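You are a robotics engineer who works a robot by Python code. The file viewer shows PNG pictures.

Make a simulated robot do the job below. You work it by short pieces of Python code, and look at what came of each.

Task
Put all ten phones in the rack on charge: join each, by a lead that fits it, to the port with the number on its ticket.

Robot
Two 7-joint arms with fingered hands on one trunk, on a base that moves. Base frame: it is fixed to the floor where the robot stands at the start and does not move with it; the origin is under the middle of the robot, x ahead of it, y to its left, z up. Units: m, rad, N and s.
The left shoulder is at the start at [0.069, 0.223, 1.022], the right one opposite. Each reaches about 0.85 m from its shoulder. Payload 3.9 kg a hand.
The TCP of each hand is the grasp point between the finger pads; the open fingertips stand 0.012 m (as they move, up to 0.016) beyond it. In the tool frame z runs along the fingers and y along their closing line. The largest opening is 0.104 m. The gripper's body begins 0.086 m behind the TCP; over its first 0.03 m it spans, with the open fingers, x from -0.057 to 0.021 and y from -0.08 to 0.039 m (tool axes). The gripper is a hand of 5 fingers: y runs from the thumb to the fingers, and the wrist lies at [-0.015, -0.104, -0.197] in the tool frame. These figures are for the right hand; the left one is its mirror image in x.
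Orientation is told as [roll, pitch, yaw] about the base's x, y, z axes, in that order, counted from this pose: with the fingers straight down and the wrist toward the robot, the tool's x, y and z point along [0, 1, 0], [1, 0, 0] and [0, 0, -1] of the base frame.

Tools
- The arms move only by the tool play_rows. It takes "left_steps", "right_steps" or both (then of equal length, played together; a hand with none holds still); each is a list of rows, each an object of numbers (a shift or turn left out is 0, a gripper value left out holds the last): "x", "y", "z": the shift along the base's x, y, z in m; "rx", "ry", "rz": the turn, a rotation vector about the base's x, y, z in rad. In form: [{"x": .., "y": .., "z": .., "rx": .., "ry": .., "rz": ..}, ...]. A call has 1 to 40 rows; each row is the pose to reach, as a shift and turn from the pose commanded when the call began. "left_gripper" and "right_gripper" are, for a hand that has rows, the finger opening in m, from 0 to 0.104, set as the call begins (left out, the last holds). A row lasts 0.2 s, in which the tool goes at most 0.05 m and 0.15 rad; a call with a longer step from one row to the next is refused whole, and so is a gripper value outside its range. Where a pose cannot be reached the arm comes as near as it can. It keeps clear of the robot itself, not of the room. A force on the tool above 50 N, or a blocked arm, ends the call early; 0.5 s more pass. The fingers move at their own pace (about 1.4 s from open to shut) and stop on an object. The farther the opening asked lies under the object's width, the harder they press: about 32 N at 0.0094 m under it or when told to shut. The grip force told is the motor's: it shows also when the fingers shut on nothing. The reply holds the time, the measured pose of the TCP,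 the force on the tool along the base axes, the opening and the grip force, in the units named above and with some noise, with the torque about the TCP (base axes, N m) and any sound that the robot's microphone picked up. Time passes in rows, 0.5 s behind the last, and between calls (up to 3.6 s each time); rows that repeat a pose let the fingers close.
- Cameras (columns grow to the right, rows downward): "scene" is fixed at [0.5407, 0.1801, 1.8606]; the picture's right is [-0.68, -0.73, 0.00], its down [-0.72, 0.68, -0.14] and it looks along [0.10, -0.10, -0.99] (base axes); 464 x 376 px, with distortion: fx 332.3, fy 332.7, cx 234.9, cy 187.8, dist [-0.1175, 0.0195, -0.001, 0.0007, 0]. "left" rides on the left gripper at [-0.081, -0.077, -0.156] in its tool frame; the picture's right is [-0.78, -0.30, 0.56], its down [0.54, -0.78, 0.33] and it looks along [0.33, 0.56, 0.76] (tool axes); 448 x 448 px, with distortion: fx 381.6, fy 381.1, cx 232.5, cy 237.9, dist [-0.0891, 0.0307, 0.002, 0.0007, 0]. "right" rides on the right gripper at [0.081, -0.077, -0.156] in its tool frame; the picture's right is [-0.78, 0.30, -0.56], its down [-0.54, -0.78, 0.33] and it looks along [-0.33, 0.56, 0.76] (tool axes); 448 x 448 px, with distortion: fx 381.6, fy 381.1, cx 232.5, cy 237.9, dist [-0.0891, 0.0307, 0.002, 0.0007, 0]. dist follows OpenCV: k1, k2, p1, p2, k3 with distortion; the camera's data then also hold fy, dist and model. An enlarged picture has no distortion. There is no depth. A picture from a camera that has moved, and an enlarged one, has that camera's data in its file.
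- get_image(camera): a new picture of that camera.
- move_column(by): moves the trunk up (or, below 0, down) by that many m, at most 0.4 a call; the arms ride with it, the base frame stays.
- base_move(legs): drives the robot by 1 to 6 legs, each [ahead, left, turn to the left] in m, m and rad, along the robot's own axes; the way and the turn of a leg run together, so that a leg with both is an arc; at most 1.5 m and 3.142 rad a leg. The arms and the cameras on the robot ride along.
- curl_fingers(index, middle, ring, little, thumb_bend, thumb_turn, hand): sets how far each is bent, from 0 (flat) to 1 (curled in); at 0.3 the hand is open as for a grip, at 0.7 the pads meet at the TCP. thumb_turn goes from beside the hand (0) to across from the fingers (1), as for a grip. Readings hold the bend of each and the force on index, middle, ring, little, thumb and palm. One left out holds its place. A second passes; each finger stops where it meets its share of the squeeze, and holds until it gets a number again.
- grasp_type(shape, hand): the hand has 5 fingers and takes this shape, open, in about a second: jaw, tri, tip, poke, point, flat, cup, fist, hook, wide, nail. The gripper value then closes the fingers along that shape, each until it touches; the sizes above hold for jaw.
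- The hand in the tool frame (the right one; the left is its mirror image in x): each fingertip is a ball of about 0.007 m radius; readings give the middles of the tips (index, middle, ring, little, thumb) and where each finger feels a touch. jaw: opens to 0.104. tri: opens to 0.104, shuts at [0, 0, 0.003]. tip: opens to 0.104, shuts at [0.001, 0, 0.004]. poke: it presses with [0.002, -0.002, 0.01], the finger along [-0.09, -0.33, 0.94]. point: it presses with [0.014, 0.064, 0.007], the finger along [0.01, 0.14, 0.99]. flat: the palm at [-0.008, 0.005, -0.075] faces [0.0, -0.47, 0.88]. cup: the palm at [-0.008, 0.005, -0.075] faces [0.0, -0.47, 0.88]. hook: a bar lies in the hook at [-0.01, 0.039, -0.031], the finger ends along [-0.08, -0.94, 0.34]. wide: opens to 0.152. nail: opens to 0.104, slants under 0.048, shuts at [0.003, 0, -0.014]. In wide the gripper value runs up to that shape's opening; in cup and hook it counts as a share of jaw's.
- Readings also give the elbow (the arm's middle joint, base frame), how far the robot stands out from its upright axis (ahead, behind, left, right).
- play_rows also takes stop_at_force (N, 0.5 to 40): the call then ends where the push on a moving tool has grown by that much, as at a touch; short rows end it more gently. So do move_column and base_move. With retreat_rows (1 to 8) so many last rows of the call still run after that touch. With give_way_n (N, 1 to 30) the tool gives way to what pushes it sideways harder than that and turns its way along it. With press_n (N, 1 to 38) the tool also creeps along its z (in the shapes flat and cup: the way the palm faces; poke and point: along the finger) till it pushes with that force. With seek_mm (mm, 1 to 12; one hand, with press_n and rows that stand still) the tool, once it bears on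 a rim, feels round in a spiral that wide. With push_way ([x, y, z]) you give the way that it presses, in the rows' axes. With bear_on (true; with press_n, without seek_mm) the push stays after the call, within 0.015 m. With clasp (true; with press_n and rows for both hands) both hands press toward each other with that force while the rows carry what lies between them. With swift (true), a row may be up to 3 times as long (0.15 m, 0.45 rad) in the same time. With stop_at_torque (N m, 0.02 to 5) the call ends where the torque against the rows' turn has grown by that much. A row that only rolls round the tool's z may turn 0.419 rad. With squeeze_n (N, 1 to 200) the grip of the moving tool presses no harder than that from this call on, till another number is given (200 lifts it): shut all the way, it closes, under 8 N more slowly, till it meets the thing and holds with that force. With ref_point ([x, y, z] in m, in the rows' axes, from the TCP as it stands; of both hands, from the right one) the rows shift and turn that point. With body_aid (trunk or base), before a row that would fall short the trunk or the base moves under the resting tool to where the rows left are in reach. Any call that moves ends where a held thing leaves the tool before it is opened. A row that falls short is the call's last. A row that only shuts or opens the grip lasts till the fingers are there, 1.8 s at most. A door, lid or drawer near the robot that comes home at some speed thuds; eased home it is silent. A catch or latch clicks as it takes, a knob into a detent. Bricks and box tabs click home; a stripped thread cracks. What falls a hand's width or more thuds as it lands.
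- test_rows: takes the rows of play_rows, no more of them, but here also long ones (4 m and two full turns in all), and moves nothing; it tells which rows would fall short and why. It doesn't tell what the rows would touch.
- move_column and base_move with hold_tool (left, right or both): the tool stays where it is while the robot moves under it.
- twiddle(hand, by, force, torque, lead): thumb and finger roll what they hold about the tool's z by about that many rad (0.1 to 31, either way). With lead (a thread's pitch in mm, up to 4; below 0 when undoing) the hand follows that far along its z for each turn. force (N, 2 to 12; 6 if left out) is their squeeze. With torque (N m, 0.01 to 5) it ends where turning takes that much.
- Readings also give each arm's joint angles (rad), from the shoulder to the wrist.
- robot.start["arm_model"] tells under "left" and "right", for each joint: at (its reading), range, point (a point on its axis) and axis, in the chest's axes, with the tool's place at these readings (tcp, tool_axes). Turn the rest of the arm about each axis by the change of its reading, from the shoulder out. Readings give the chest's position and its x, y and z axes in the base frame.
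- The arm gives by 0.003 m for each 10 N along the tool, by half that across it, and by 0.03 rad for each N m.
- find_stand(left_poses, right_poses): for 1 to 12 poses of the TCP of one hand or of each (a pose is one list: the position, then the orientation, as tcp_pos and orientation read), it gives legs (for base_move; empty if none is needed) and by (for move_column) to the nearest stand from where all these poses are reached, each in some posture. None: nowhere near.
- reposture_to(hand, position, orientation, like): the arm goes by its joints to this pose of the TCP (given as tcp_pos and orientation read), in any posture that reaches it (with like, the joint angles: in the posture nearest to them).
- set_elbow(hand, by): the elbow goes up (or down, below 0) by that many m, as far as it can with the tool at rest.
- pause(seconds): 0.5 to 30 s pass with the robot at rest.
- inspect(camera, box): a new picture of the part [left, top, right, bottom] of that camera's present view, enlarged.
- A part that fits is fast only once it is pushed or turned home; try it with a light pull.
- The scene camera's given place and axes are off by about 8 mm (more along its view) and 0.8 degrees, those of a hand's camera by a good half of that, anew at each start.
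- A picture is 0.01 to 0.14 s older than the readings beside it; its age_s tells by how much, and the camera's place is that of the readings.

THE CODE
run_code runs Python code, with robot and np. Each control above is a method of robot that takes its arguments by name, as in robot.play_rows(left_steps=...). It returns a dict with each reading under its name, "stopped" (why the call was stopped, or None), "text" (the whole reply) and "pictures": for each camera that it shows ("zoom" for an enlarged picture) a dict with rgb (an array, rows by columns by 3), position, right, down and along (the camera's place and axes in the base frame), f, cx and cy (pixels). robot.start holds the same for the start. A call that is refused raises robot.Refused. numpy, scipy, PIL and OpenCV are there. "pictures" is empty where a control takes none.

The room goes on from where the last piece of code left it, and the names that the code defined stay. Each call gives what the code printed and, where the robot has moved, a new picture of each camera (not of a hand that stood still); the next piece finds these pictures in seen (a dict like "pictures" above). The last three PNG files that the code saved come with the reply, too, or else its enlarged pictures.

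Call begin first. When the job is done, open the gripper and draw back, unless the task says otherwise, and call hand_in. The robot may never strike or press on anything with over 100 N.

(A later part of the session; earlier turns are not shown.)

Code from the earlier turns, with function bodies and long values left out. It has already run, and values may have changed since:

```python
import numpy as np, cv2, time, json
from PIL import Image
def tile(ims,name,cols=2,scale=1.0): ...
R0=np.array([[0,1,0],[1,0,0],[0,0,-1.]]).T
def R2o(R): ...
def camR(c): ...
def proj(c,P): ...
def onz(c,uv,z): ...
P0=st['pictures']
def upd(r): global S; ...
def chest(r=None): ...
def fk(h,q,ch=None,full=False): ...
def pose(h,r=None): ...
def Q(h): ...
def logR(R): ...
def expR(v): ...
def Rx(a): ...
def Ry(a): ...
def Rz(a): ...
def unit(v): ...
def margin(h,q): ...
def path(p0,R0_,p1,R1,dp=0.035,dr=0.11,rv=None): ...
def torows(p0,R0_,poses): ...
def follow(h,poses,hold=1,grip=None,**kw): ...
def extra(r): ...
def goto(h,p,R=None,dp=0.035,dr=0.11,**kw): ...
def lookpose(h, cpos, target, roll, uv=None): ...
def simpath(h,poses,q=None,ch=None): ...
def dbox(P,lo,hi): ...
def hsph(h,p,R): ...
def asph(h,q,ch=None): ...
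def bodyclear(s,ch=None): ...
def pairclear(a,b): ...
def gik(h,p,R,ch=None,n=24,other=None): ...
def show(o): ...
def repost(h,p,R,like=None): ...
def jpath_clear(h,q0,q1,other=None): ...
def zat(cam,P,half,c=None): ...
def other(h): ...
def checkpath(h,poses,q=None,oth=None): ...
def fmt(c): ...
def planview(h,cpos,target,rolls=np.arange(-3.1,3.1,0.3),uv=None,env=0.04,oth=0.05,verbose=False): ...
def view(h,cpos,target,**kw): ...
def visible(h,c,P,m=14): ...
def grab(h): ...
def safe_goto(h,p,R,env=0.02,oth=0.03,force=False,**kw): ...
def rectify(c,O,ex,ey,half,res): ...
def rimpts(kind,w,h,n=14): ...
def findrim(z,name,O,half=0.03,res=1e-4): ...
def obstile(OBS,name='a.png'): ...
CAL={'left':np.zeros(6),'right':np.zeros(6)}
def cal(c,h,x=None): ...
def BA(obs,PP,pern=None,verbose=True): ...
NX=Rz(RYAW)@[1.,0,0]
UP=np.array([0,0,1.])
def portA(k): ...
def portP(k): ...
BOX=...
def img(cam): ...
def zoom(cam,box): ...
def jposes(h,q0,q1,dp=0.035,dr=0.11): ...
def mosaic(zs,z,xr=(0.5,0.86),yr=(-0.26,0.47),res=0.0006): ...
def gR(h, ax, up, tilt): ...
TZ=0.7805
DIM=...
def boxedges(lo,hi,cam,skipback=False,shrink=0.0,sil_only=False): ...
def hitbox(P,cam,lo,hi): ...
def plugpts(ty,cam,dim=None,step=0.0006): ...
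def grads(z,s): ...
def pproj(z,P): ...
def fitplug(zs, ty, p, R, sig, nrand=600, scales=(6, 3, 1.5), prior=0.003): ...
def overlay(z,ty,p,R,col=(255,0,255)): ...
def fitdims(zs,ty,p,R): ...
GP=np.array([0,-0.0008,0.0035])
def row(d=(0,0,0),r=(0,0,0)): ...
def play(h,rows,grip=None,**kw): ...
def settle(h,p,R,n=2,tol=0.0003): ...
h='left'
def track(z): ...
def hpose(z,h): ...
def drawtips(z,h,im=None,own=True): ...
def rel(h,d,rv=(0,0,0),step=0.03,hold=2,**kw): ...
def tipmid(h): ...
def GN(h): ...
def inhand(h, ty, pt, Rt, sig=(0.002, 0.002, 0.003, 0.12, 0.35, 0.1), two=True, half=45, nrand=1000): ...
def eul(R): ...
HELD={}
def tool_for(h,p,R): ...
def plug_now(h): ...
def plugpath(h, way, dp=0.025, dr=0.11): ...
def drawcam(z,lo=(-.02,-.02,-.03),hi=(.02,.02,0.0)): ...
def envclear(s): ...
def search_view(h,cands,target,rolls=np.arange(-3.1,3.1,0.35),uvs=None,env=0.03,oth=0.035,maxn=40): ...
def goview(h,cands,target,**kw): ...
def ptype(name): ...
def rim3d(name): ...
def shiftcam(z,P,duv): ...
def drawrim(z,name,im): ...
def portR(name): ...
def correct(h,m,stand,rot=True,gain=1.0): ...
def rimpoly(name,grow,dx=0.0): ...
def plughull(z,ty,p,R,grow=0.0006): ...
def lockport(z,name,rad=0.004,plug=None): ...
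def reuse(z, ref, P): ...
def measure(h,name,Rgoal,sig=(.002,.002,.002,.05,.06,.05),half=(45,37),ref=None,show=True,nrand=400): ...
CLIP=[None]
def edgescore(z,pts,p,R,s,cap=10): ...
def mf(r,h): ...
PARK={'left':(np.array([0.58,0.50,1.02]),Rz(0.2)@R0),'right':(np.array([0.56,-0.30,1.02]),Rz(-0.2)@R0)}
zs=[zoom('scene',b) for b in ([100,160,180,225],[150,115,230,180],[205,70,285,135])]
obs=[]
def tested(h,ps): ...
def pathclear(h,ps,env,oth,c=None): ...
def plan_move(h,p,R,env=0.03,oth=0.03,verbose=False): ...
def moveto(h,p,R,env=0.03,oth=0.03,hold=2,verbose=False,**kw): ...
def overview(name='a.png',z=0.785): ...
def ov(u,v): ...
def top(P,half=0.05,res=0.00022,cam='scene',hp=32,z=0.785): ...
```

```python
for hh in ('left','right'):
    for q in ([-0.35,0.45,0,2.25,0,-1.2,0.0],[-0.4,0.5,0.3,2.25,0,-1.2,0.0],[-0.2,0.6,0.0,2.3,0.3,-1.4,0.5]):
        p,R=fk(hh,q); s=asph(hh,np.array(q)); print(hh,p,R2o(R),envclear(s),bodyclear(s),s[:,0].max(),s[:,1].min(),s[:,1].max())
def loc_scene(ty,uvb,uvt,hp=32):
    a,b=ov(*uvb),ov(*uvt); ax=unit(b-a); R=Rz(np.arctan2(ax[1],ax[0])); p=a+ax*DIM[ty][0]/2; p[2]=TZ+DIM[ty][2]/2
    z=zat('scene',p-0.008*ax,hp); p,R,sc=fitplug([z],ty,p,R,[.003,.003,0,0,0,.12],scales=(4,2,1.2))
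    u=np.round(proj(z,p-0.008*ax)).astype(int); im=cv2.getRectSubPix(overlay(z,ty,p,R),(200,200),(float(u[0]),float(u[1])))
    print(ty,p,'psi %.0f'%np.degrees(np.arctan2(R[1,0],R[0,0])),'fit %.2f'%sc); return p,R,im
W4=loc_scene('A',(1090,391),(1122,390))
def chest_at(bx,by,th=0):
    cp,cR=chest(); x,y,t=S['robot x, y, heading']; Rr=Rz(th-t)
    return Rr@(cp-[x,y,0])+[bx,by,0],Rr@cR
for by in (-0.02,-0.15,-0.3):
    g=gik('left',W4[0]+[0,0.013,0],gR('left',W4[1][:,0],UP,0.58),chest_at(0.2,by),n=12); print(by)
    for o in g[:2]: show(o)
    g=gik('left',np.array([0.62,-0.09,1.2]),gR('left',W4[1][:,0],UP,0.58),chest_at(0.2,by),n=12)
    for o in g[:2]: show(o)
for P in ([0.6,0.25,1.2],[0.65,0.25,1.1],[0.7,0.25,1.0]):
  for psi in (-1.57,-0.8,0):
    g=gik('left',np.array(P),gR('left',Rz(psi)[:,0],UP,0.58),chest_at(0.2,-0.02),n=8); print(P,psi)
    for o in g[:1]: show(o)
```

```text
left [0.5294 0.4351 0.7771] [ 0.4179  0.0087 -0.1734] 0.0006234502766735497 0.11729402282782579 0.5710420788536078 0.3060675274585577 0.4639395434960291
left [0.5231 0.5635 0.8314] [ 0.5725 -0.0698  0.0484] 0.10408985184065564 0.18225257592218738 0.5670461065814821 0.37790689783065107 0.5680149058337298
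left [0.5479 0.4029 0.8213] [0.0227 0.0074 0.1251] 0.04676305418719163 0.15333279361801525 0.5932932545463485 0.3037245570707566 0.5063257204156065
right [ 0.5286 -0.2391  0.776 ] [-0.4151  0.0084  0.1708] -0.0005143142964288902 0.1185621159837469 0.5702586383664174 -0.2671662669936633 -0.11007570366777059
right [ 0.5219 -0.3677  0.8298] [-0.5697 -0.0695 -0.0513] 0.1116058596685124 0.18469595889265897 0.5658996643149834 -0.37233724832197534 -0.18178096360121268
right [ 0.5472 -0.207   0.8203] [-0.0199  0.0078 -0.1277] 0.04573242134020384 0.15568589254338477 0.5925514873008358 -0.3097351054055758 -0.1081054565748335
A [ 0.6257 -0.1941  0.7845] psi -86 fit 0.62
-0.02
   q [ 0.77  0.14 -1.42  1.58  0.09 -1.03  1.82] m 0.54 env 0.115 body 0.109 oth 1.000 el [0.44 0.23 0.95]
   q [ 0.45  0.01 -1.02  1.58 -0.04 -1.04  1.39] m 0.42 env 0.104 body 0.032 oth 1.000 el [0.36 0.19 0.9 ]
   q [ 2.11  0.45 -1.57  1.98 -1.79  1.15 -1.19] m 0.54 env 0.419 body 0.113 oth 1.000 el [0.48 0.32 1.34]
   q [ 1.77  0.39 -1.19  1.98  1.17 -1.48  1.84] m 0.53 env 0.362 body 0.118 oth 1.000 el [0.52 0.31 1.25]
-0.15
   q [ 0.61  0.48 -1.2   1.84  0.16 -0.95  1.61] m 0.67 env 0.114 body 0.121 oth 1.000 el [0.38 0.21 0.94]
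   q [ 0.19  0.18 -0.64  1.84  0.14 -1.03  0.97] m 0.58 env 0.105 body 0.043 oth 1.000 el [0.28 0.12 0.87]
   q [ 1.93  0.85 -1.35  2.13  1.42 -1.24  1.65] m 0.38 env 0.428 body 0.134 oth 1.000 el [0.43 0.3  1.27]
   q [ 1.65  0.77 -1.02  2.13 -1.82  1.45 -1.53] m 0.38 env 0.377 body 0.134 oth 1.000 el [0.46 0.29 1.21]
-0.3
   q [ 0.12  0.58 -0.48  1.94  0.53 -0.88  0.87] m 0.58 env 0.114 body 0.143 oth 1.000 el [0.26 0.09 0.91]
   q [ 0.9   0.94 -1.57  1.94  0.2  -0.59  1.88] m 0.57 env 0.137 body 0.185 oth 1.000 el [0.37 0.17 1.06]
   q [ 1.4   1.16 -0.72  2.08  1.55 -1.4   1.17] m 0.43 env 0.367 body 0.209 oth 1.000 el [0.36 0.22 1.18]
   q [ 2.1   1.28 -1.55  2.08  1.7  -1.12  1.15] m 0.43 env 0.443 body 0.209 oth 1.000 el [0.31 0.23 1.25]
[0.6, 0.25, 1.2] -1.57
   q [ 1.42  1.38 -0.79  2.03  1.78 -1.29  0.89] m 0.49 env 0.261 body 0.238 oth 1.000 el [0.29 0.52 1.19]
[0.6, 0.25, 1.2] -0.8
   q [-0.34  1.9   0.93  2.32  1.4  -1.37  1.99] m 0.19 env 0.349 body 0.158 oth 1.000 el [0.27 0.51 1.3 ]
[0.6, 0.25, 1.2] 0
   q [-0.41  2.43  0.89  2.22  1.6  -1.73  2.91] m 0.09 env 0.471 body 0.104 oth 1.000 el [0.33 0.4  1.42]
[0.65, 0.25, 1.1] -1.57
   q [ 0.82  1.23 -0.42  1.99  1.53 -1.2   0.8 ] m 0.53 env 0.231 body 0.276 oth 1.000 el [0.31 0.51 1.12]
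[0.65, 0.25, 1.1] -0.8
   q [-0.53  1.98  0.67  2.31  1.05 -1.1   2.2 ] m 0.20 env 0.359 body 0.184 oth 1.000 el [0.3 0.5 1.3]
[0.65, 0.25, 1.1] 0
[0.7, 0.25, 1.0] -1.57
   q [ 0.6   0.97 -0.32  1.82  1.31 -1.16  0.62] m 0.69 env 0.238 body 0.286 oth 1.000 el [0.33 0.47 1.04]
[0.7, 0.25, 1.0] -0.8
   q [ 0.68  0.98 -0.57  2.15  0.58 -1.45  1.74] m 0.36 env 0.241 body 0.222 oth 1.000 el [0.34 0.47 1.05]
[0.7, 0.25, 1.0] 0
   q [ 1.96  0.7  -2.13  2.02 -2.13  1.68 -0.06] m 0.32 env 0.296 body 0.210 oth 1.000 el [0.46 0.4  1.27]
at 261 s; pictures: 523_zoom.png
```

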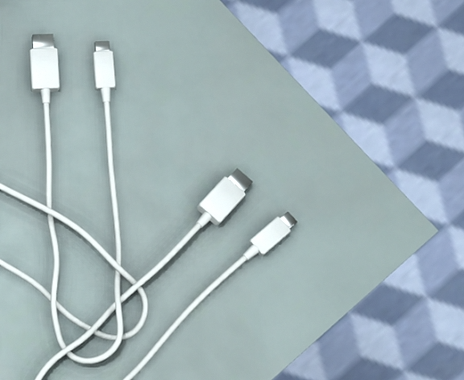

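```python
def drive_to(x,y,th=0.0,**kw):
    bx,by,t=S['robot x, y, heading']; d=Rz(-t)@[x-bx,y-by,0]; legs=[]
    if np.hypot(d[0],d[1])>0.004 or abs(th-t)>0.02:
        if abs(th-t)>0.02: legs=[[float(d[0]),float(d[1]),0.0],[0.0,0.0,float(th-t)]]
        else: legs=[[float(d[0]),float(d[1]),0.0]]
        ch1=chest_at(x,y,th); ch0=chest()
        for hh in ('left','right'):
            if kw.get('hold_tool') in (hh,'both'): continue
            for a in np.linspace(0.2,1,5):
                e=envclear(asph(hh,Q(hh),chest_at(bx+(x-bx)*a,by+(y-by)*a,t+(th-t)*a)))
                if e<0.025: print('drive unsafe',hh,e); return None
        r=upd(robot.base_move(legs=legs,**kw))
        if r['stopped']: print('STOPPED',r['stopped'])
    print('base',S['robot x, y, heading']); return S
def park(h):
    bx,by,t=S['robot x, y, heading']; s=1 if h=='left' else -1
    return moveto(h,np.array([bx,by,0])+Rz(t)@[0.34,0.33*s,0.95],Rz(t-0.1*s)@R0)
def setshape(h,shape,gap):
    if S[h+'_shape']!=shape: upd(robot.grasp_type(shape=shape,hand=h))
    play(h,[row()]*2,grip=gap)
BACK={'A':0.0135,'M':0.0115,'C':0.012,'B':0.012}
def heard(r): return [l for l in r['text'].split('\n') if l.startswith('heard')]
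def land(h,ty,p,R,Rg,G,z_touch,ims,back):
    z1=zat(h,p-0.006*R[:,0],50); p,R,sc=fitplug([z1],ty,p,R,[.005,.005,0,0,0,.15]); ph,Rh=hpose(z1,h); ims.append(overlay(z1,ty,p,R))
    g=p-back*R[:,0]; d=g-(ph+Rh@G); dpsi=np.arctan2(*(Rh.T@R[:,0])[[1,0]]*(1 if h=='right' else -1))
    yv=Rh[:,1]; dyaw=np.arctan2(-(R[:,0]@yv),np.cross(UP,R[:,0])@yv); dyaw=-((dyaw+np.pi/2)%np.pi-np.pi/2)*-1
    a=np.arctan2(yv[1],yv[0]); b=np.arctan2(R[1,1],R[0,1]); dyaw=(b-a+np.pi/2)%np.pi-np.pi/2
    hz=(ph+Rh@G)[2]-z_touch
    print('  land: fit %.2f corr'%sc,(d[:2]*1e3).round(1),'dyaw %.1f'%np.degrees(dyaw),'height %.1f'%(hz*1e3))
    if sc<0.25 or np.linalg.norm(d[:2])>0.008: return p,R,None
    rel(h,[d[0],d[1],-max(hz-0.012,0)],[0,0,dyaw],hold=2)
    r=robot.play_rows(**{h+'_steps':[row([0,0,-0.002*k]) for k in range(1,12)]},stop_at_force=2.0); upd(r)
    ph,Rh=pose(h); e=(ph+Rh@G)[2]-z_touch; print('  touch at %+.1f mm'%(e*1e3),bool(r['stopped']))
    return p,R,(e if r['stopped'] else None)
def sweep(h,ty,p,R,tilt=0.58,wide=0.072,ims=None,back=None):
    back=BACK[ty] if back is None else back
    Rg=gR(h,R[:,0],UP,tilt); g=p-back*R[:,0]; g[2]=TZ+0.009+0.02
    if S[h+'_shape']!='tip': setshape(h,'tip',DIM[ty][1]+0.007)
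    if moveto(h,g-Rg@GP+[0,0,0.04],Rg,grip=DIM[ty][1]+0.007) is None: return None
    goto(h,g-Rg@GP,Rg,hold=2)
    p,R,e=land(h,ty,p,R,Rg,GP,TZ+0.009,ims,back)
    if e is None or e>0.0045: return None
    play(h,[row([0,0,0.001])]*6,grip=wide); rel(h,[0,0,0.045]); return p,R
def pick(h,ty,p,R,tilt=0.58,wide=0.0,ims=None,back=None,sq=20,gap=None):
    ims=[] if ims is None else ims; back=BACK[ty] if back is None else back; gap=gap or DIM[ty][1]+0.01
    if wide:
        o=sweep(h,ty,p,R,tilt,wide,ims,back)
        if o is None: print('sweep failed'); return False
        p,R=o
    Rg=gR(h,R[:,0],UP,tilt); g=p-back*R[:,0]; g[2]=TZ+0.0095+0.016; G=GN(h)
    setshape(h,'nail',gap)
    if not wide and moveto(h,g-Rg@G+[0,0,0.04],Rg) is None: return False
    goto(h,g-Rg@G,Rg,hold=2)
    p,R,e=land(h,ty,p,R,Rg,G,TZ+0.0095,ims,back)
    if e is None or e>0.0045: print('landing failed'); ims.append(zat(h,p,70)); return False
    return close_lift(h,ty,p,R,ims,back,sq)
def close_lift(h,ty,p,R,ims,back,sq=20):
    G=GN(h); Rg=pose(h)[1]
    r=play(h,[row()]*6,grip=0.0,squeeze_n=6,press_n=3,push_way=[0,0,-1]); g1=r[h+'_finger_gap']
    r=rel(h,[0,0,0.008],step=0.004)
    if not r['stopped']: r=play(h,[row()]*5,grip=0.0,squeeze_n=sq)
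    print('  gap %.4f -> %.4f grip %.1f'%(g1,r[h+'_finger_gap'],r[h+'_grip_force']),r[h+'_finger forces'])
    Rt0=Rg.T@R; pt0=G+Rt0@[back,0,DIM[ty][2]/2-0.009]; pt0[1]+=tipmid(h)[1]-G[1]
    pt,Rt,sc,im,_=inhand(h,ty,pt0,Rt0,sig=(.003,.003,.002,.12,.15,.12),two=False,nrand=700); ims+=im
    print('  in hand',(Rt0.T@(pt-pt0)*1e3).round(1),eul(Rt0.T@Rt),'fit %.2f'%sc)
    HELD[h]=dict(ty=ty,pt=pt,Rt=Rt,pt0=pt0,Rt0=Rt0)
    return (not r['stopped']) and r[h+'_grip_force']>0.6*sq
print(park('right') is not None,Q('right'))
drive_to(0.2,-0.02)
h='left'; ims=[]; ok=pick(h,'A',*W4[:2],wide=0.072,ims=ims); print(ok,Q(h)); tile(ims,'a.png',3,0.8)
```

```text
True [ 2.042  1.662 -2.169  2.417 -2.176  1.016 -2.314]
base [0.202, -0.0209, -0.001]
  land: fit 0.41 corr [-0.7 -1.1] dyaw -2.4 height 18.6
  touch at +0.9 mm True
  land: fit 0.48 corr [-1.1  0.8] dyaw 0.1 height 12.5
  touch at -0.7 mm True
  gap 0.0102 -> 0.0088 grip 8.6 [8.8, 0.0, 0.0, 0.0, 8.5, 0.1]
  in hand [-0.7 -0.7  1.3] [ 4.4 -0.1 -0.2] fit 0.58
False [ 0.492  0.033 -1.058  1.562  0.009 -1.016  1.393]
at 292 s; pictures: scene, right, left, a.png
```

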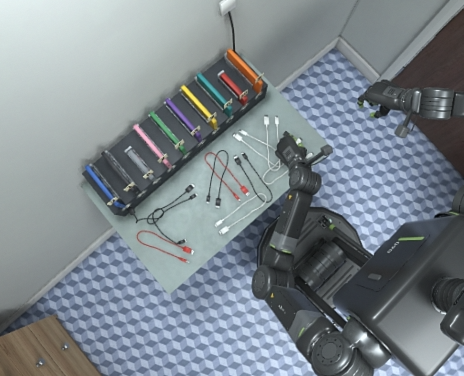

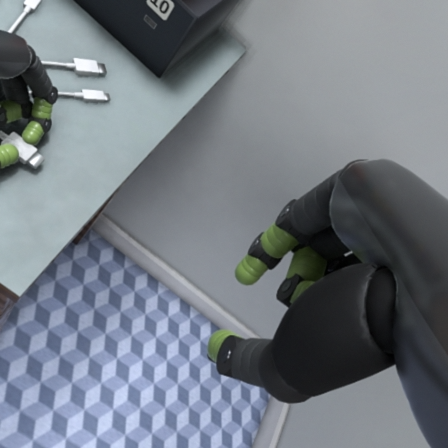

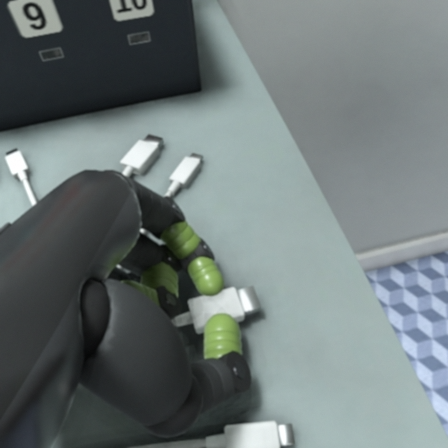

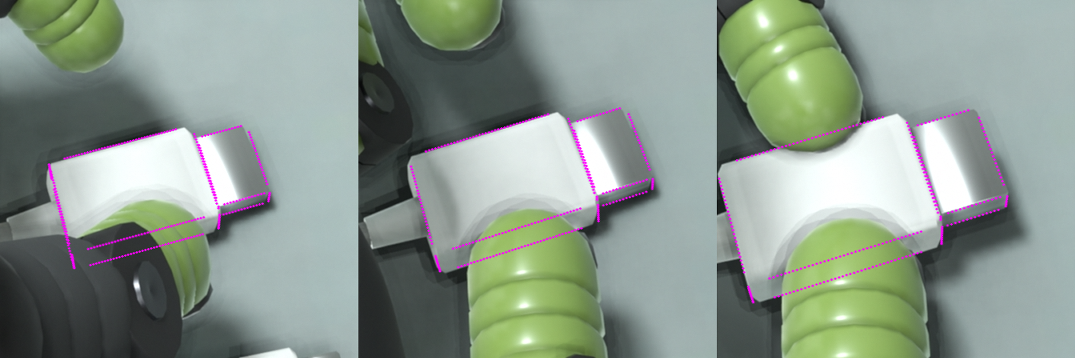

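```python
for sq in (14,20):
    r=play(h,[row()]*6,grip=0.0,squeeze_n=sq); print(r['left_finger_gap'],r['left_grip_force'],r['left_finger forces'])
def carry(h,way,dp=0.02,dr=0.09,guard=3.0,env=0.0,check=True):
    ps=plugpath(h,way,dp=dp,dr=dr); c=checkpath(h,ps); print('carry',fmt(c))
    e0=envclear(asph(h,Q(h)))
    if check and (c['err']>0.003 or c['env']<min(env,e0-0.002) or c['oth']<0.02 or c['body']<0.0): print('UNSAFE'); return None
    kw=dict(stop_at_force=guard) if guard else {}
    r=follow(h,ps,hold=2,**kw); print('  F',mf(r,h).round(1),'gap',r[h+'_finger_gap'],'grip',r[h+'_grip_force'],Q(h),heard(r))
    return r if not r['stopped'] and np.linalg.norm(pose(h)[0]-ps[-1][0])<0.008 else None
p0,Rp=plug_now(h); Rf=Rz(-1.5)
carry(h,[(p0+[0,0.0,0.04],Rf),([0.625,-0.15,0.90],Rf),([0.625,-0.11,1.0],Rf)])
def look(cam,P,hp): return zat(cam,np.array(P,float),hp)
tile([look('scene',[0.64,-0.1,0.8],70),look('right',[0.62,-0.1,0.87],130)],'a.png')
```

```text
0.0089 6.3 [7.2, 0.1, 0.0, 0.0, 7.8, 0.0]
0.0088 9.2 [8.3, 0.0, 0.1, 0.1, 8.6, 0.1]
carry err 0.0000 m 0.41 env 0.019 arm 0.110 body 0.048 oth 0.137 n 14 q [ 0.87  0.21 -0.92  2.04  0.49 -1.6   1.5 ]
STOPPED left stopped in row 6 (left hand): the held thing left the tool; the commanded pose is now the measured one
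  F [1.  0.8 0.4] gap 0.0 grip 9.2 [ 0.546  0.026 -0.988  1.726  0.105 -1.278  1.389] []
at 299 s; pictures: scene, left, a.png
```

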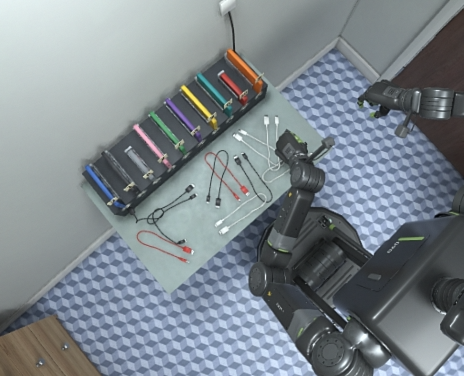

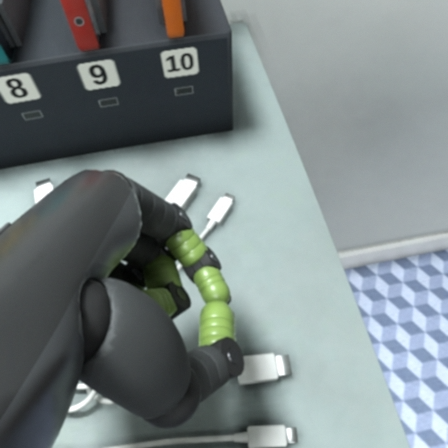

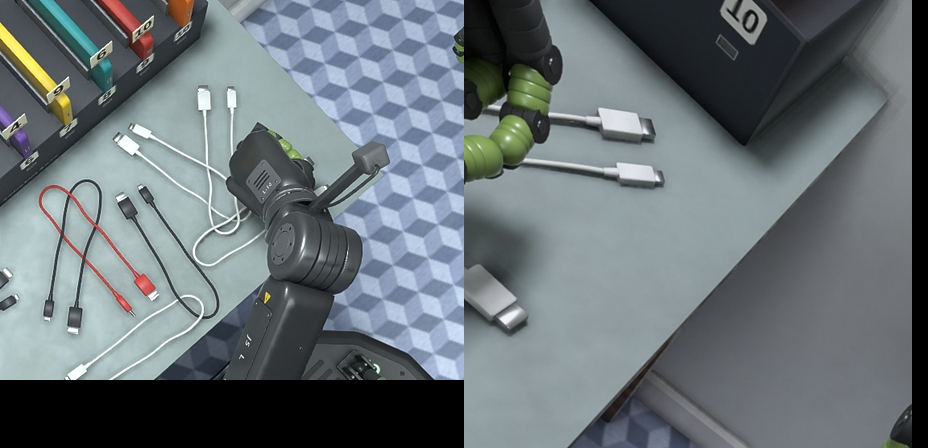

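```python
HELD.pop(h,None)
play(h,[row()]*2,grip=0.026); rel(h,[0,0.03,0.02])
def loc_hand(h,ty,p,R,sig=(.012,.012,0,0,0,.5),half=70):
    z=zat(h,p,half); p=p.copy(); p[2]=TZ+DIM[ty][2]/2; R=Rz(np.arctan2(R[1,0],R[0,0]))
    p,R,sc=fitplug([z],ty,p,R,sig,nrand=4000,scales=(7,3,1.5)); print(ty,p,'psi %.0f'%np.degrees(np.arctan2(R[1,0],R[0,0])),'fit %.2f'%sc); return p,R,overlay(z,ty,p,R)
W4=loc_hand(h,'A',W4[0],W4[1])
T=W4[0]+[0,0.013,0.005]
r=goview('right',[T+d for d in ([0.0,-0.24,0.03],[-0.02,-0.27,0.04],[-0.03,-0.3,0.05])],T,env=0.03,oth=0.06)
tile([W4[2],zat('right',T,40)],'a.png')
```

```text
A [ 0.6184 -0.1772  0.7845] psi -81 fit 0.16
view right [ 0.588 -0.464  0.84 ] 2.85 (230, 90) err 0.0002 m 0.15 env 0.067 arm 0.239 body 0.180 oth 0.125 n 27 q [ 0.57  1.24 -1.36  1.53  0.22  1.13 -2.14]
at 308 s; pictures: scene, right, left, a.png
```

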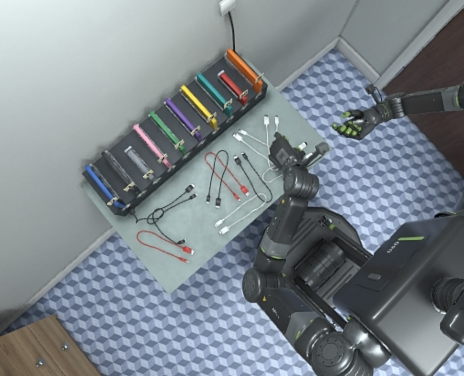

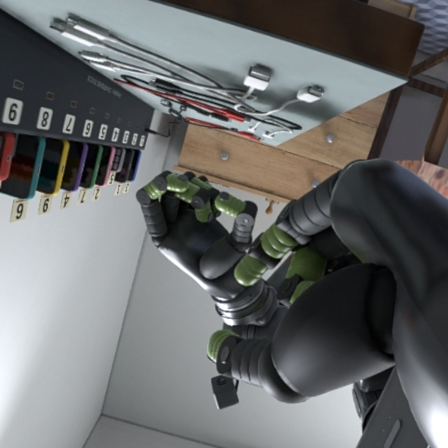

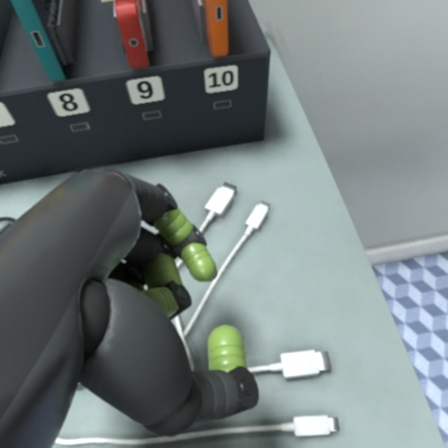

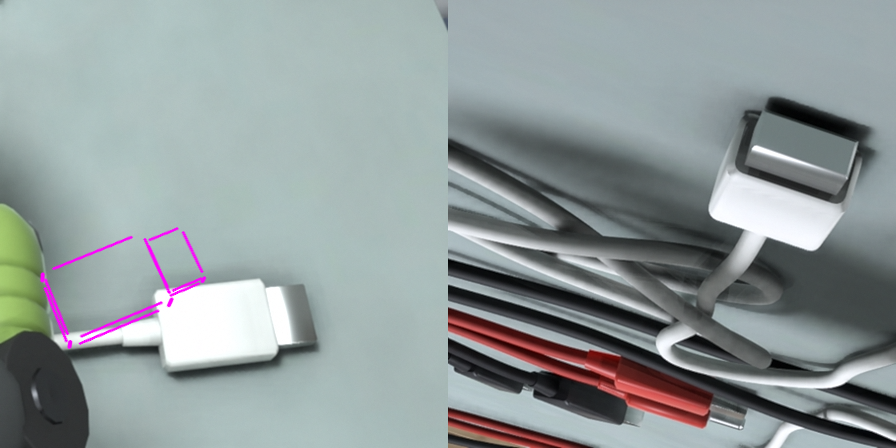

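```python
def loc_click(cam,ty,uvb,uvt,c=None,hp=45):
    c=c or img(cam); zt=TZ+DIM[ty][2]
    a,b=onz(c,uvb,zt),onz(c,uvt,zt); ax=unit(b-a); R=Rz(np.arctan2(ax[1],ax[0])); p=a+ax*DIM[ty][0]/2; p[2]=TZ+DIM[ty][2]/2
    z=zat(cam,p-0.008*ax,hp); p,R,sc=fitplug([z],ty,p,R,[.004,.004,0,0,0,.2],nrand=1000)
    print(ty,p,'psi %.0f'%np.degrees(np.arctan2(R[1,0],R[0,0])),'fit %.2f'%sc); return p,R,overlay(z,ty,p,R),z
W4=loc_click(h,'A',(298,364),(329,361)); s4=loc_click(h,'C',(311,426),(338,424),hp=37)
zr=zat('right',s4[0],37); p,R,sc=fitplug([s4[3],zr],'C',s4[0],s4[1],[.002,.002,.002,.1,.05,.05]); d,x=fitdims([s4[3],zr],'C',p,R); print(d*1e3,x.round(1))
def upright(z,n=448):
    # turn a picture so that world-up points up
    u=np.array([z['right'][2],z['down'][2]]); a=np.degrees(np.arctan2(u[0],-u[1]))
    return cv2.warpAffine(z['rgb'],cv2.getRotationMatrix2D((224,224),a,1),(448,448))
ims=[]; ok=pick(h,'A',*W4[:2],tilt=0.0,ims=ims,sq=6); print(ok)
P=plug_now(h)[0]; es=[upright(zat('right',P,37))]
for sq in (6,12,20):
    r=play(h,[row()]*20,grip=0.0,squeeze_n=sq); print(sq,r['left_finger_gap'],r['left_grip_force'],extra(r)[1],r['left_fingertips'][0],r['left_fingertips'][4]); es.append(upright(zat('right',P,37)))
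tile(es+[overlay(s4[3],'C',p,R),ims[-1]],'a.png',3)
```

```text
A [ 0.6027 -0.1976  0.7845] psi -97 fit 0.69
C [ 0.5636 -0.1921  0.7837] psi -101 fit 0.73
[21.3364 11.9619  6.6396  6.7086  8.1197  2.6577] [-0.7 -0.   0.1  0.1 -0.2  0.2  0.4  0.1 -0.1 -0.   0.1  0.   0.1  0.2  0. ]
  land: fit 0.61 corr [ 2.7 -0.7] dyaw -0.7 height 14.4
  touch at +1.2 mm True
  gap 0.0107 -> 0.0103 grip 5.7 [5.7, 0.0, 0.1, 0.1, 6.0, 0.1]
  in hand [-0.  -0.5 -2.7] [1.  5.5 1.6] fit 0.63
True
6 0.0106 6.0 left_touch: [[0.001, 0.0071, -0.0074], -, -, -, [-0.0004, -0.0099, -0.0076]] [-0.0032, 0.012, -0.014] [-0.0017, -0.015, -0.0149]
12 0.0087 12.2 left_touch: [[0.0013, 0.0061, -0.0089], -, -, -, [0.0009, -0.0099, -0.0067]] [-0.0025, 0.0115, -0.0138] [-0.0022, -0.0152, -0.0138]
20 0.0073 20.1 left_touch: [[-0.0016, 0.0059, -0.0064], -, -, -, [-0.0002, -0.01, -0.0069]] [-0.0053, 0.011, -0.012] [-0.0043, -0.0147, -0.014]
at 332 s; pictures: scene, left, a.png
```

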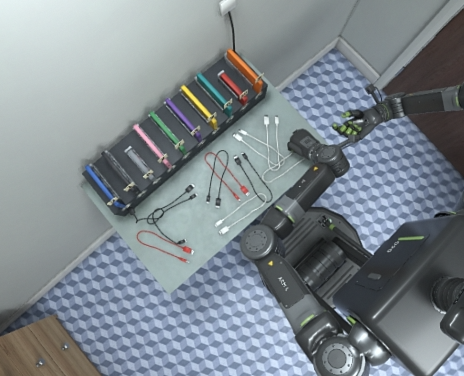

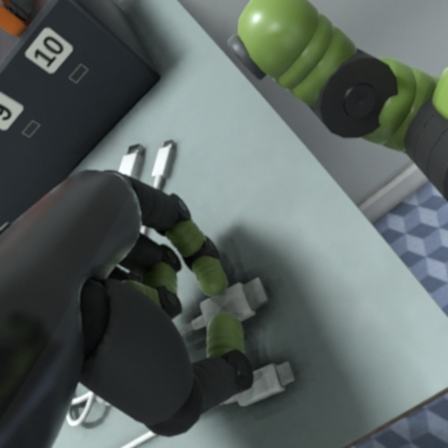

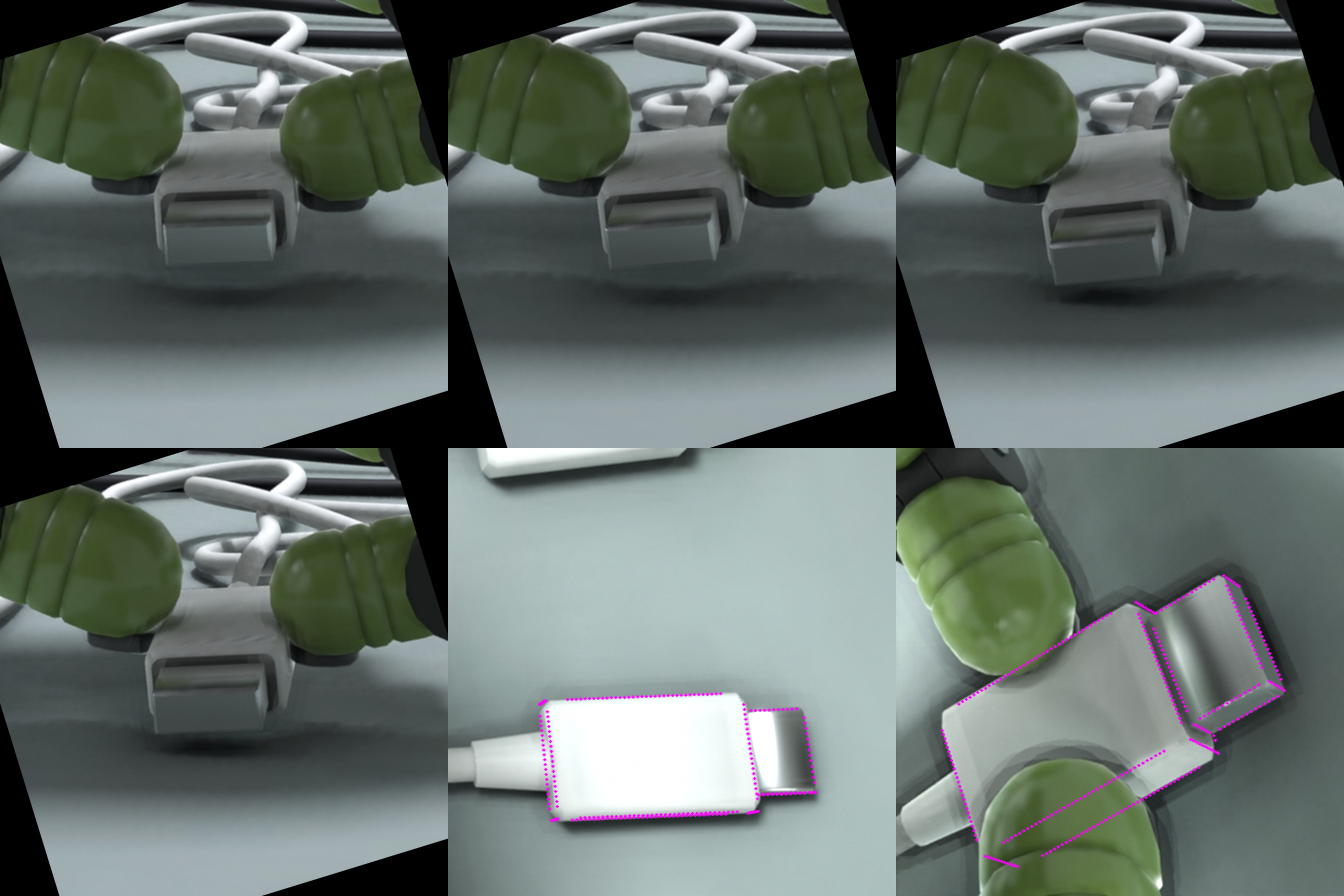

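```python
DIM['C']=[0.0213,0.012,0.0066,0.0067,0.0082,0.0026]
def putdown(h,gap=0.026):
    r=rel(h,[0,0,-0.02],step=0.002,hold=0,stop_at_force=1.5); p,R=plug_now(h); play(h,[row()]*3,grip=gap); HELD.pop(h,None); rel(h,[0,0,0.025])
    p[2]=TZ+0.004; return p,Rz(np.arctan2(R[1,0],R[0,0]))
pW,RW=putdown(h)
ims=[]; ok=pick(h,'A',pW,RW,tilt=0.38,ims=ims,sq=6); print(ok)
P=plug_now(h)[0]; es=[upright(zat('right',P,37))]
for sq in (6,10,14,14):
    r=play(h,[row()]*25,grip=0.0,squeeze_n=sq); print(sq,r['left_finger_gap'],r['left_grip_force'],extra(r)[1],r['left_fingertips'][0],r['left_fingertips'][4]); es.append(upright(zat('right',P,37)))
pt,Rt,sc,im,_=inhand(h,'A',HELD[h]['pt'],HELD[h]['Rt'],sig=(.002,.002,.004,.12,.2,.1)); H=HELD[h]; print((H['Rt0'].T@(pt-H['pt0'])*1e3).round(1),eul(H['Rt0'].T@Rt),sc)
tile(es+[im[0]],'a.png',3,0.8)
```

```text
stopped: stopped in row 3 (left hand): the force on the tool changed by as much as was asked; the commanded pose now lies on the row's line, as far along as the tool got
  land: fit 0.67 corr [ 0.2 -0.6] dyaw -2.2 height 12.9
  touch at +2.1 mm True
  gap 0.0105 -> 0.0091 grip 3.1 [3.5, 0.0, 0.0, 0.0, 3.5, 0.0]
  in hand [-0.4 -1.8 -2.4] [ 1.1  0.8 -2.2] fit 0.58
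False
6 0.0091 2.8 left_touch: [[-0.0005, 0.0054, -0.0074], -, -, -, [0.0011, -0.0101, -0.008]] [-0.0035, 0.0114, -0.0133] [-0.0019, -0.0148, -0.0138]
10 0.01 4.4 left_touch: [[0.0007, 0.0063, -0.0081], -, -, -, [0.001, -0.0096, -0.0076]] [-0.0022, 0.011, -0.0129] [-0.0029, -0.0149, -0.0151]
14 0.0097 6.0 left_touch: [[0.0013, 0.0062, -0.0065], -, -, -, [0.0023, -0.0103, -0.0079]] [-0.0022, 0.011, -0.0129] [-0.0013, -0.0148, -0.0151]
14 0.0097 6.2 left_touch: [[0.0006, 0.0058, -0.0067], -, -, -, [0.0024, -0.0099, -0.0082]] [-0.0022, 0.011, -0.0129] [-0.0013, -0.0148, -0.0151]
[-0.8 -1.3 -2.3] [ 0.3  3.1 -0.7] 0.6098790656692441
at 366 s; pictures: scene, left, a.png
```

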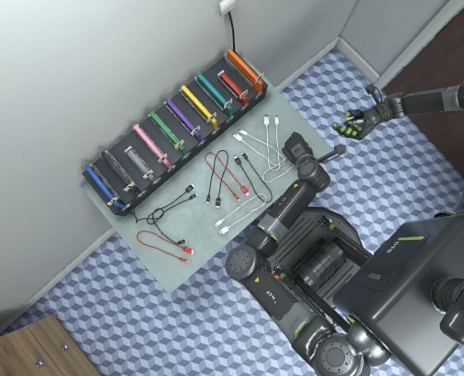

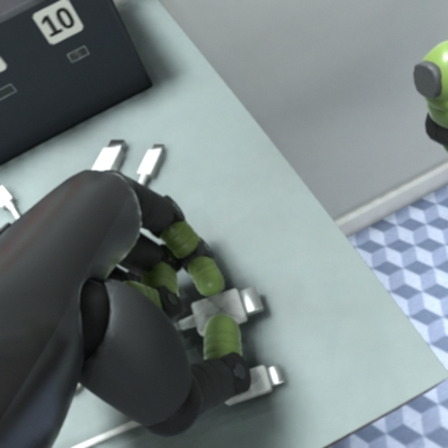

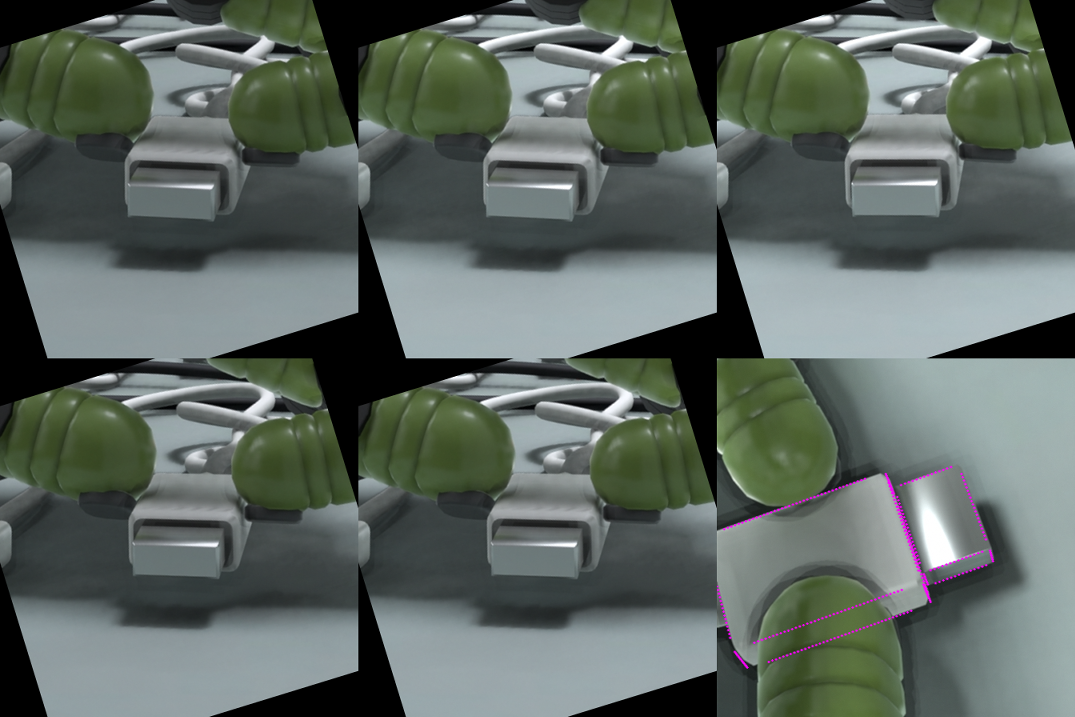

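```python
pW,RW=putdown(h); rel(h,[0,0.02,0.05])
def plugR(ax,up):
    ax=unit(ax); up=unit(np.array(up,float)-np.dot(up,ax)*ax); return np.array([ax,np.cross(up,ax),up]).T
ch=chest_at(0.2,0.0)
for y in (-0.25,-0.15,-0.05,0.05):
    g=gik('right',np.array([0.805,y,0.83]),gR('right',NX,UP,0.75),ch,n=14); print('A',y)
    for o in g[:2]: show(o)
for P in ([0.64,0,1.0],[0.66,0,1.1],[0.68,0.12,1.0],[0.68,-0.12,1.0]):
  for ax in ([0,0,1.],[0.5,0,0.866]):
    print(P,ax)
    for o in gik('left',np.array(P),gR('left',ax,[0,1,0],0.0),ch,n=10)[:1]: show(o)
    for o in gik('right',np.array(P),gR('right',ax,[0,-1,0],0.75),ch,n=10)[:1]: show(o)
```

```text
stopped: stopped in row 4 (left hand): the force on the tool changed by as much as was asked; the commanded pose now lies on the row's line, as far along as the tool got
A -0.25
   q [ 1.5   0.4  -2.16  1.4  -2.45  1.43  0.12] m 0.40 env 0.136 body 0.232 oth 1.000 el [ 0.52 -0.34  1.14]
   q [ 0.48 -0.04 -0.22  1.4  -0.77 -1.38  2.06] m 0.37 env 0.095 body 0.042 oth 1.000 el [ 0.37 -0.21  0.9 ]
A -0.15
   q [ 1.45  0.16 -2.12  1.25 -2.37  1.53  0.13] m 0.45 env 0.135 body 0.201 oth 1.000 el [ 0.54 -0.26  1.13]
   q [ 0.58 -0.1  -0.49  1.26 -0.74 -1.54  2.28] m 0.31 env 0.105 body 0.050 oth 1.000 el [ 0.4  -0.18  0.92]
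A -0.05
   q [ 1.38 -0.12 -2.07  0.97 -2.32  1.57  0.07] m 0.29 env 0.138 body 0.167 oth 1.000 el [ 0.53 -0.17  1.11]
   q [ 0.77 -0.2  -0.81  0.97 -0.54 -1.67  2.56] m 0.21 env 0.131 body 0.082 oth 1.000 el [ 0.44 -0.15  0.96]
A 0.05
[0.64, 0, 1.0] [0, 0, 1.0]
   q [ 0.79  0.85 -1.26  1.97  1.95  0.18  0.6 ] m 0.54 env 0.164 body 0.183 oth 1.000 el [0.38 0.45 1.03]
   q [ 0.68  0.55 -1.41  1.58 -2.03 -0.93 -1.45] m 0.84 env 0.046 body 0.153 oth 1.000 el [ 0.39 -0.38  0.96]
[0.64, 0, 1.0] [0.5, 0, 0.866]
   q [ 0.6   0.75 -0.85  2.05 -2.15  0.52 -1.19] m 0.46 env 0.188 body 0.177 oth 1.000 el [0.36 0.43 0.99]
   q [ 0.45  0.62 -1.13  1.97  1.88  0.52  1.15] m 0.54 env 0.112 body 0.108 oth 1.000 el [ 0.34 -0.4   0.94]
[0.66, 0, 1.1] [0, 0, 1.0]
   q [ 1.5   0.89 -1.81  2.07  2.22  0.37  0.75] m 0.45 env 0.272 body 0.205 oth 1.000 el [0.43 0.46 1.16]
   q [ 0.91  0.63 -1.45  1.8  -1.71 -0.83 -1.63] m 0.71 env 0.137 body 0.178 oth 1.000 el [ 0.43 -0.4   1.01]
[0.66, 0, 1.1] [0.5, 0, 0.866]
   q [ 0.8   0.71 -0.74  2.09  1.09 -0.76  2.04] m 0.43 env 0.197 body 0.196 oth 1.000 el [0.4  0.42 1.01]
   q [ 0.84  0.71 -1.3   2.14 -0.77 -0.69 -2.2 ] m 0.37 env 0.194 body 0.136 oth 1.000 el [ 0.41 -0.42  1.01]
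[0.68, 0.12, 1.0] [0, 0, 1.0]
   q [ 1.12  1.08 -1.62  1.79  0.89  0.43  1.89] m 0.72 env 0.181 body 0.266 oth 1.000 el [0.37 0.5  1.11]
   q [ 1.08  0.15 -1.95  1.25 -1.5  -1.24 -1.55] m 0.55 env 0.059 body 0.165 oth 1.000 el [ 0.5  -0.26  1.02]
[0.68, 0.12, 1.0] [0.5, 0, 0.866]
   q [ 0.79  1.06 -1.02  1.86 -1.1   0.36 -2.06] m 0.65 env 0.217 body 0.261 oth 1.000 el [0.34 0.5  1.07]
   q [ 0.62  0.27 -1.24  1.67 -1.15 -0.59 -2.11] m 0.67 env 0.098 body 0.102 oth 1.000 el [ 0.4  -0.29  0.92]
[0.68, -0.12, 1.0] [0, 0, 1.0]
   q [ 1.37  0.44 -1.93  1.73 -0.98 -0.61 -2.37] m 0.63 env 0.181 body 0.201 oth 1.000 el [0.51 0.34 1.11]
   q [ 0.78  0.76 -1.45  1.49 -2.1  -1.06 -1.13] m 0.77 env 0.063 body 0.225 oth 1.000 el [ 0.39 -0.44  1.01]
[0.68, -0.12, 1.0] [0.5, 0, 0.866]
   q [ 0.7   0.35 -0.91  1.81  0.73 -0.65  2.05] m 0.71 env 0.134 body 0.147 oth 1.000 el [0.42 0.32 0.95]
   q [ 0.    0.31 -0.16  1.9  -1.39  0.38 -2.06] m 0.61 env 0.097 body 0.109 oth 1.000 el [ 0.23 -0.32  0.87]
at 371 s; pictures: scene, left
```

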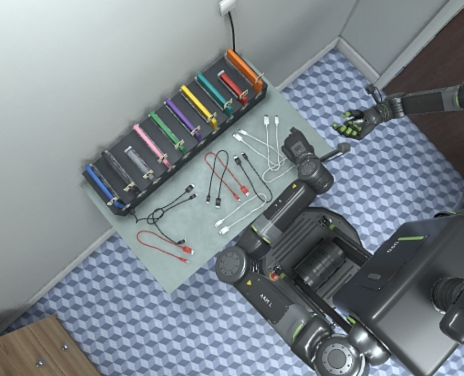

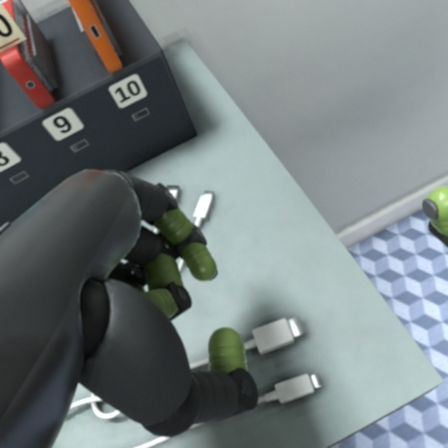

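```python
BOX['cab']=([0.0,1.12,0],[1.0,1.6,1.05]); BOX['wallR']=([-1,-1.5,0],[1.2,-1.0,2.5])
TH=0.75
def side(h): return 1.0 if h=='left' else -1.0
def ho_frames(G,el,az=0.0):
    ax=Rz(az)@[np.cos(el),0,np.sin(el)]; n=Rz(az)@[0,side(G),0]
    return plugR(ax,n),gR(G,ax,n,0.0),gR(other(G),ax,-n,TH)
ch=chest_at(0.2,0.0)
for el in (0,0.4,0.8,1.2):
    P=np.array([0.66,0.0,1.1]); Rp,RG,RT=ho_frames('left',el); print('el',el)
    for o in gik('right',P,RT,ch,n=14)[:5]:
        Ri=gR('right',NX,UP,TH); Pi=np.array([0.805,-0.17,0.83])
        ps=path(P,RT,Pi+[-0.1,0,0.06],Ri)+path(Pi+[-0.1,0,0.06],Ri,Pi,Ri); qs,w,mm=simpath('right',ps,o['q'],ch)
        print('  T',o['q'].round(2),'->',qs[-1].round(2),'err %.3f m %.2f'%(w,mm))
    for psi in (-np.pi,-np.pi/2,-0.5):
        R1=gR('left',Rz(psi)[:,0],UP,0); P1=np.array([0.65,0.05,0.78]); o=[o for o in gik('left',P1,R1,ch,n=14) if o['q'][5]<0][0]
        ps=path(P1,R1,P1+[0,0,0.3],R1)+path(P1+[0,0,0.3],R1,P,RG); qs,w,mm=simpath('left',ps,o['q'],ch)
        print('  G %.1f'%psi,o['q'].round(2),'->',qs[-1].round(2),'err %.3f m %.2f'%(w,mm))
```

```text
el 0
  T [ 1.58  0.74 -1.49  2.23 -2.2   0.95  0.87] -> [ 1.46  0.21 -2.13  1.29 -2.39  1.51  0.13] err 0.000 m 0.28
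  T [ 1.2   0.65 -1.06  2.23 -2.22  1.21  0.65] -> [ 1.46  0.21 -2.13  1.29 -2.39  1.51  0.13] err 0.000 m 0.28
  T [ 1.87  0.73 -1.8   2.23  0.92 -0.76 -2.09] -> [ 1.58  0.12 -2.35  1.29  0.94 -1.39 -2.9 ] err 0.000 m 0.10
  T [ 1.47  0.73 -1.36  2.23  0.94 -1.02 -2.34] -> [ 1.58  0.12 -2.35  1.29  0.94 -1.39 -2.9 ] err 0.000 m 0.10
  T [ 0.57 -0.24 -0.21  2.23  0.37 -1.96  2.88] -> [ 0.68  0.11 -0.77  1.29 -0.44 -1.65  2.44] err 0.047 m 0.05
  G -3.1 [ 0.73  0.41 -0.86  1.43  1.27 -1.26 -0.94] -> [ 1.33  0.74 -1.15  1.77  1.96 -1.07  2.46] err 0.000 m 0.44
  G -1.6 [ 1.23  0.46 -1.81  1.8   0.45 -1.26  1.66] -> [ 1.41  0.76 -1.27  1.77  2.03 -1.01  2.43] err 0.000 m 0.41
  G -0.5 [ 1.36  0.1  -1.94  1.45  0.99 -1.69  2.56] -> [ 1.56  0.78 -1.48  1.77  2.16 -0.9   2.36] err 0.000 m 0.30
el 0.4
  T [ 1.42  0.76 -1.57  2.32  0.26 -0.94 -2.15] -> [ 1.58  0.12 -2.35  1.29  0.94 -1.39 -2.9 ] err 0.000 m 0.10
  T [ 0.64  0.44 -0.71  2.32 -2.74  1.21  0.16] -> [ 1.46  0.21 -2.13  1.29 -2.39  1.51  0.13] err 0.000 m 0.14
  T [ 0.32 -0.15 -0.29  2.32  0.31 -1.47  2.62] -> [ 0.54 -0.1  -0.41  1.29 -0.79 -1.5   2.22] err 0.000 m 0.19
  G -3.1 [ 0.62  0.3  -0.64  1.43  1.12 -1.41 -1.  ] -> [ 1.18  0.77 -1.02  1.93  1.62 -0.94  2.37] err 0.000 m 0.40
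  G -1.6 [ 1.05  0.48 -1.59  1.8   0.37 -1.33  1.5 ] -> [ 1.3   0.82 -1.19  1.93  1.69 -0.83  2.36] err 0.000 m 0.38
  G -0.5 [ 1.36  0.1  -1.94  1.45  0.99 -1.69  2.56] -> [ 1.55  0.85 -1.5   1.93  1.84 -0.66  2.3 ] err 0.000 m 0.30
el 0.8
  T [ 1.13  0.75 -1.52  2.25 -0.39 -0.87 -2.16] -> [ 1.58  0.12 -2.35  1.29  0.94 -1.39 -2.9 ] err 0.000 m 0.10
  T [ 1.67  0.64 -2.11  2.25  2.65  1.07  1.48] -> [ 0.53 -0.13 -0.37  1.29  2.32  1.47 -0.94] err 0.192 m 0.05
  T [ 0.13 -0.07 -0.31  2.25  0.4  -0.89  2.27] -> [ 0.54 -0.1  -0.41  1.29 -0.79 -1.5   2.22] err 0.000 m 0.20
  T [ 0.1  -0.17 -0.25  2.25 -2.7   0.93 -1.  ] -> [ 1.46  0.21 -2.13  1.29 -2.39  1.51  0.13] err 0.070 m 0.05
  G -3.1 [ 1.2   0.55 -1.63  1.43  1.79 -0.78 -0.92] -> [ 1.19  0.86 -1.16  2.05  1.31 -0.63  2.3 ] err 0.000 m 0.46
  G -1.6 [ 0.92  0.47 -1.44  1.8   0.31 -1.37  1.38] -> [ 1.14  0.84 -1.1   2.05  1.31 -0.67  2.28] err 0.000 m 0.36
  G -0.5 [ 1.36  0.1  -1.94  1.45  0.99 -1.69  2.56] -> [ 1.38  0.89 -1.39  2.05  1.33 -0.5   2.36] err 0.000 m 0.30
el 1.2
  T [ 0.67  0.65 -1.14  2.06 -1.06 -0.55 -2.14] -> [ 1.58  0.12 -2.35  1.29  0.94 -1.39 -2.9 ] err 0.000 m 0.10
  T [ 1.3   0.68 -1.88  2.06 -1.05 -1.01 -1.77] -> [ 1.58  0.12 -2.35  1.29  0.94 -1.39 -2.9 ] err 0.000 m 0.10
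  T [ 0.13  0.09 -0.38  2.06  0.84 -0.31  1.73] -> [ 0.54 -0.1  -0.41  1.29 -0.79 -1.5   2.22] err 0.000 m 0.24
  T [ 0.1   0.02 -0.33  2.06 -2.19  0.38 -1.58] -> [ 1.46  0.21 -2.13  1.29 -2.39  1.51  0.13] err 0.192 m 0.05
  G -3.1 [ 0.68  0.36 -0.75  1.43  1.2  -1.33 -0.97] -> [ 0.71  0.68 -0.69  2.1   1.02 -0.69  1.91] err 0.000 m 0.41
  G -1.6 [ 0.33  0.14 -0.66  1.8  -0.1  -1.45  0.67] -> [ 0.56  0.47 -0.44  2.1   1.02 -0.92  1.72] err 0.115 m 0.05
  G -0.5 [ 1.36  0.1  -1.94  1.45  0.99 -1.69  2.56] -> [ 1.06  0.87 -1.15  2.1   0.86 -0.41  2.29] err 0.000 m 0.30
at 371 s; pictures: none, as the robot has not moved
```

```python
GB=0.0048
ims=[]; ok=pick(h,'A',pW,RW,tilt=0.0,ims=ims,sq=10,back=GB); print(ok)
if S[h+'_grip_force']>3:
    p0,Rp=plug_now(h); Rf=Rz(-1.5)
    carry(h,[(p0+[0,0.0,0.04],Rf),([0.625,-0.15,0.90],Rf),([0.625,-0.11,1.0],Rf)])
tile([ims[-1],upright(look('right',[0.62,-0.1,0.87],150))],'a.png')
```

```text
land: fit 0.65 corr [ 2.6 -0.4] dyaw 1.5 height 13.4
  touch at +2.4 mm True
  gap 0.0105 -> 0.0086 grip 10.2 [9.8, 0.0, 0.1, 0.1, 10.0, 0.1]
  in hand [ 2.4 -2.1 -1.1] [ 4.8  4.3 -2.6] fit 0.55
True
carry err 0.0000 m 0.25 env 0.020 arm 0.162 body 0.117 oth 0.059 n 15 q [ 1.65  0.13 -1.6   1.79  1.05 -1.6   1.8 ]
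  F [-0.1  0.3 -0.2] gap 0.0085 grip 9.7 [ 1.478  0.113 -1.431  1.784  0.909 -1.745  1.702] []
at 391 s; pictures: scene, left, a.png
```

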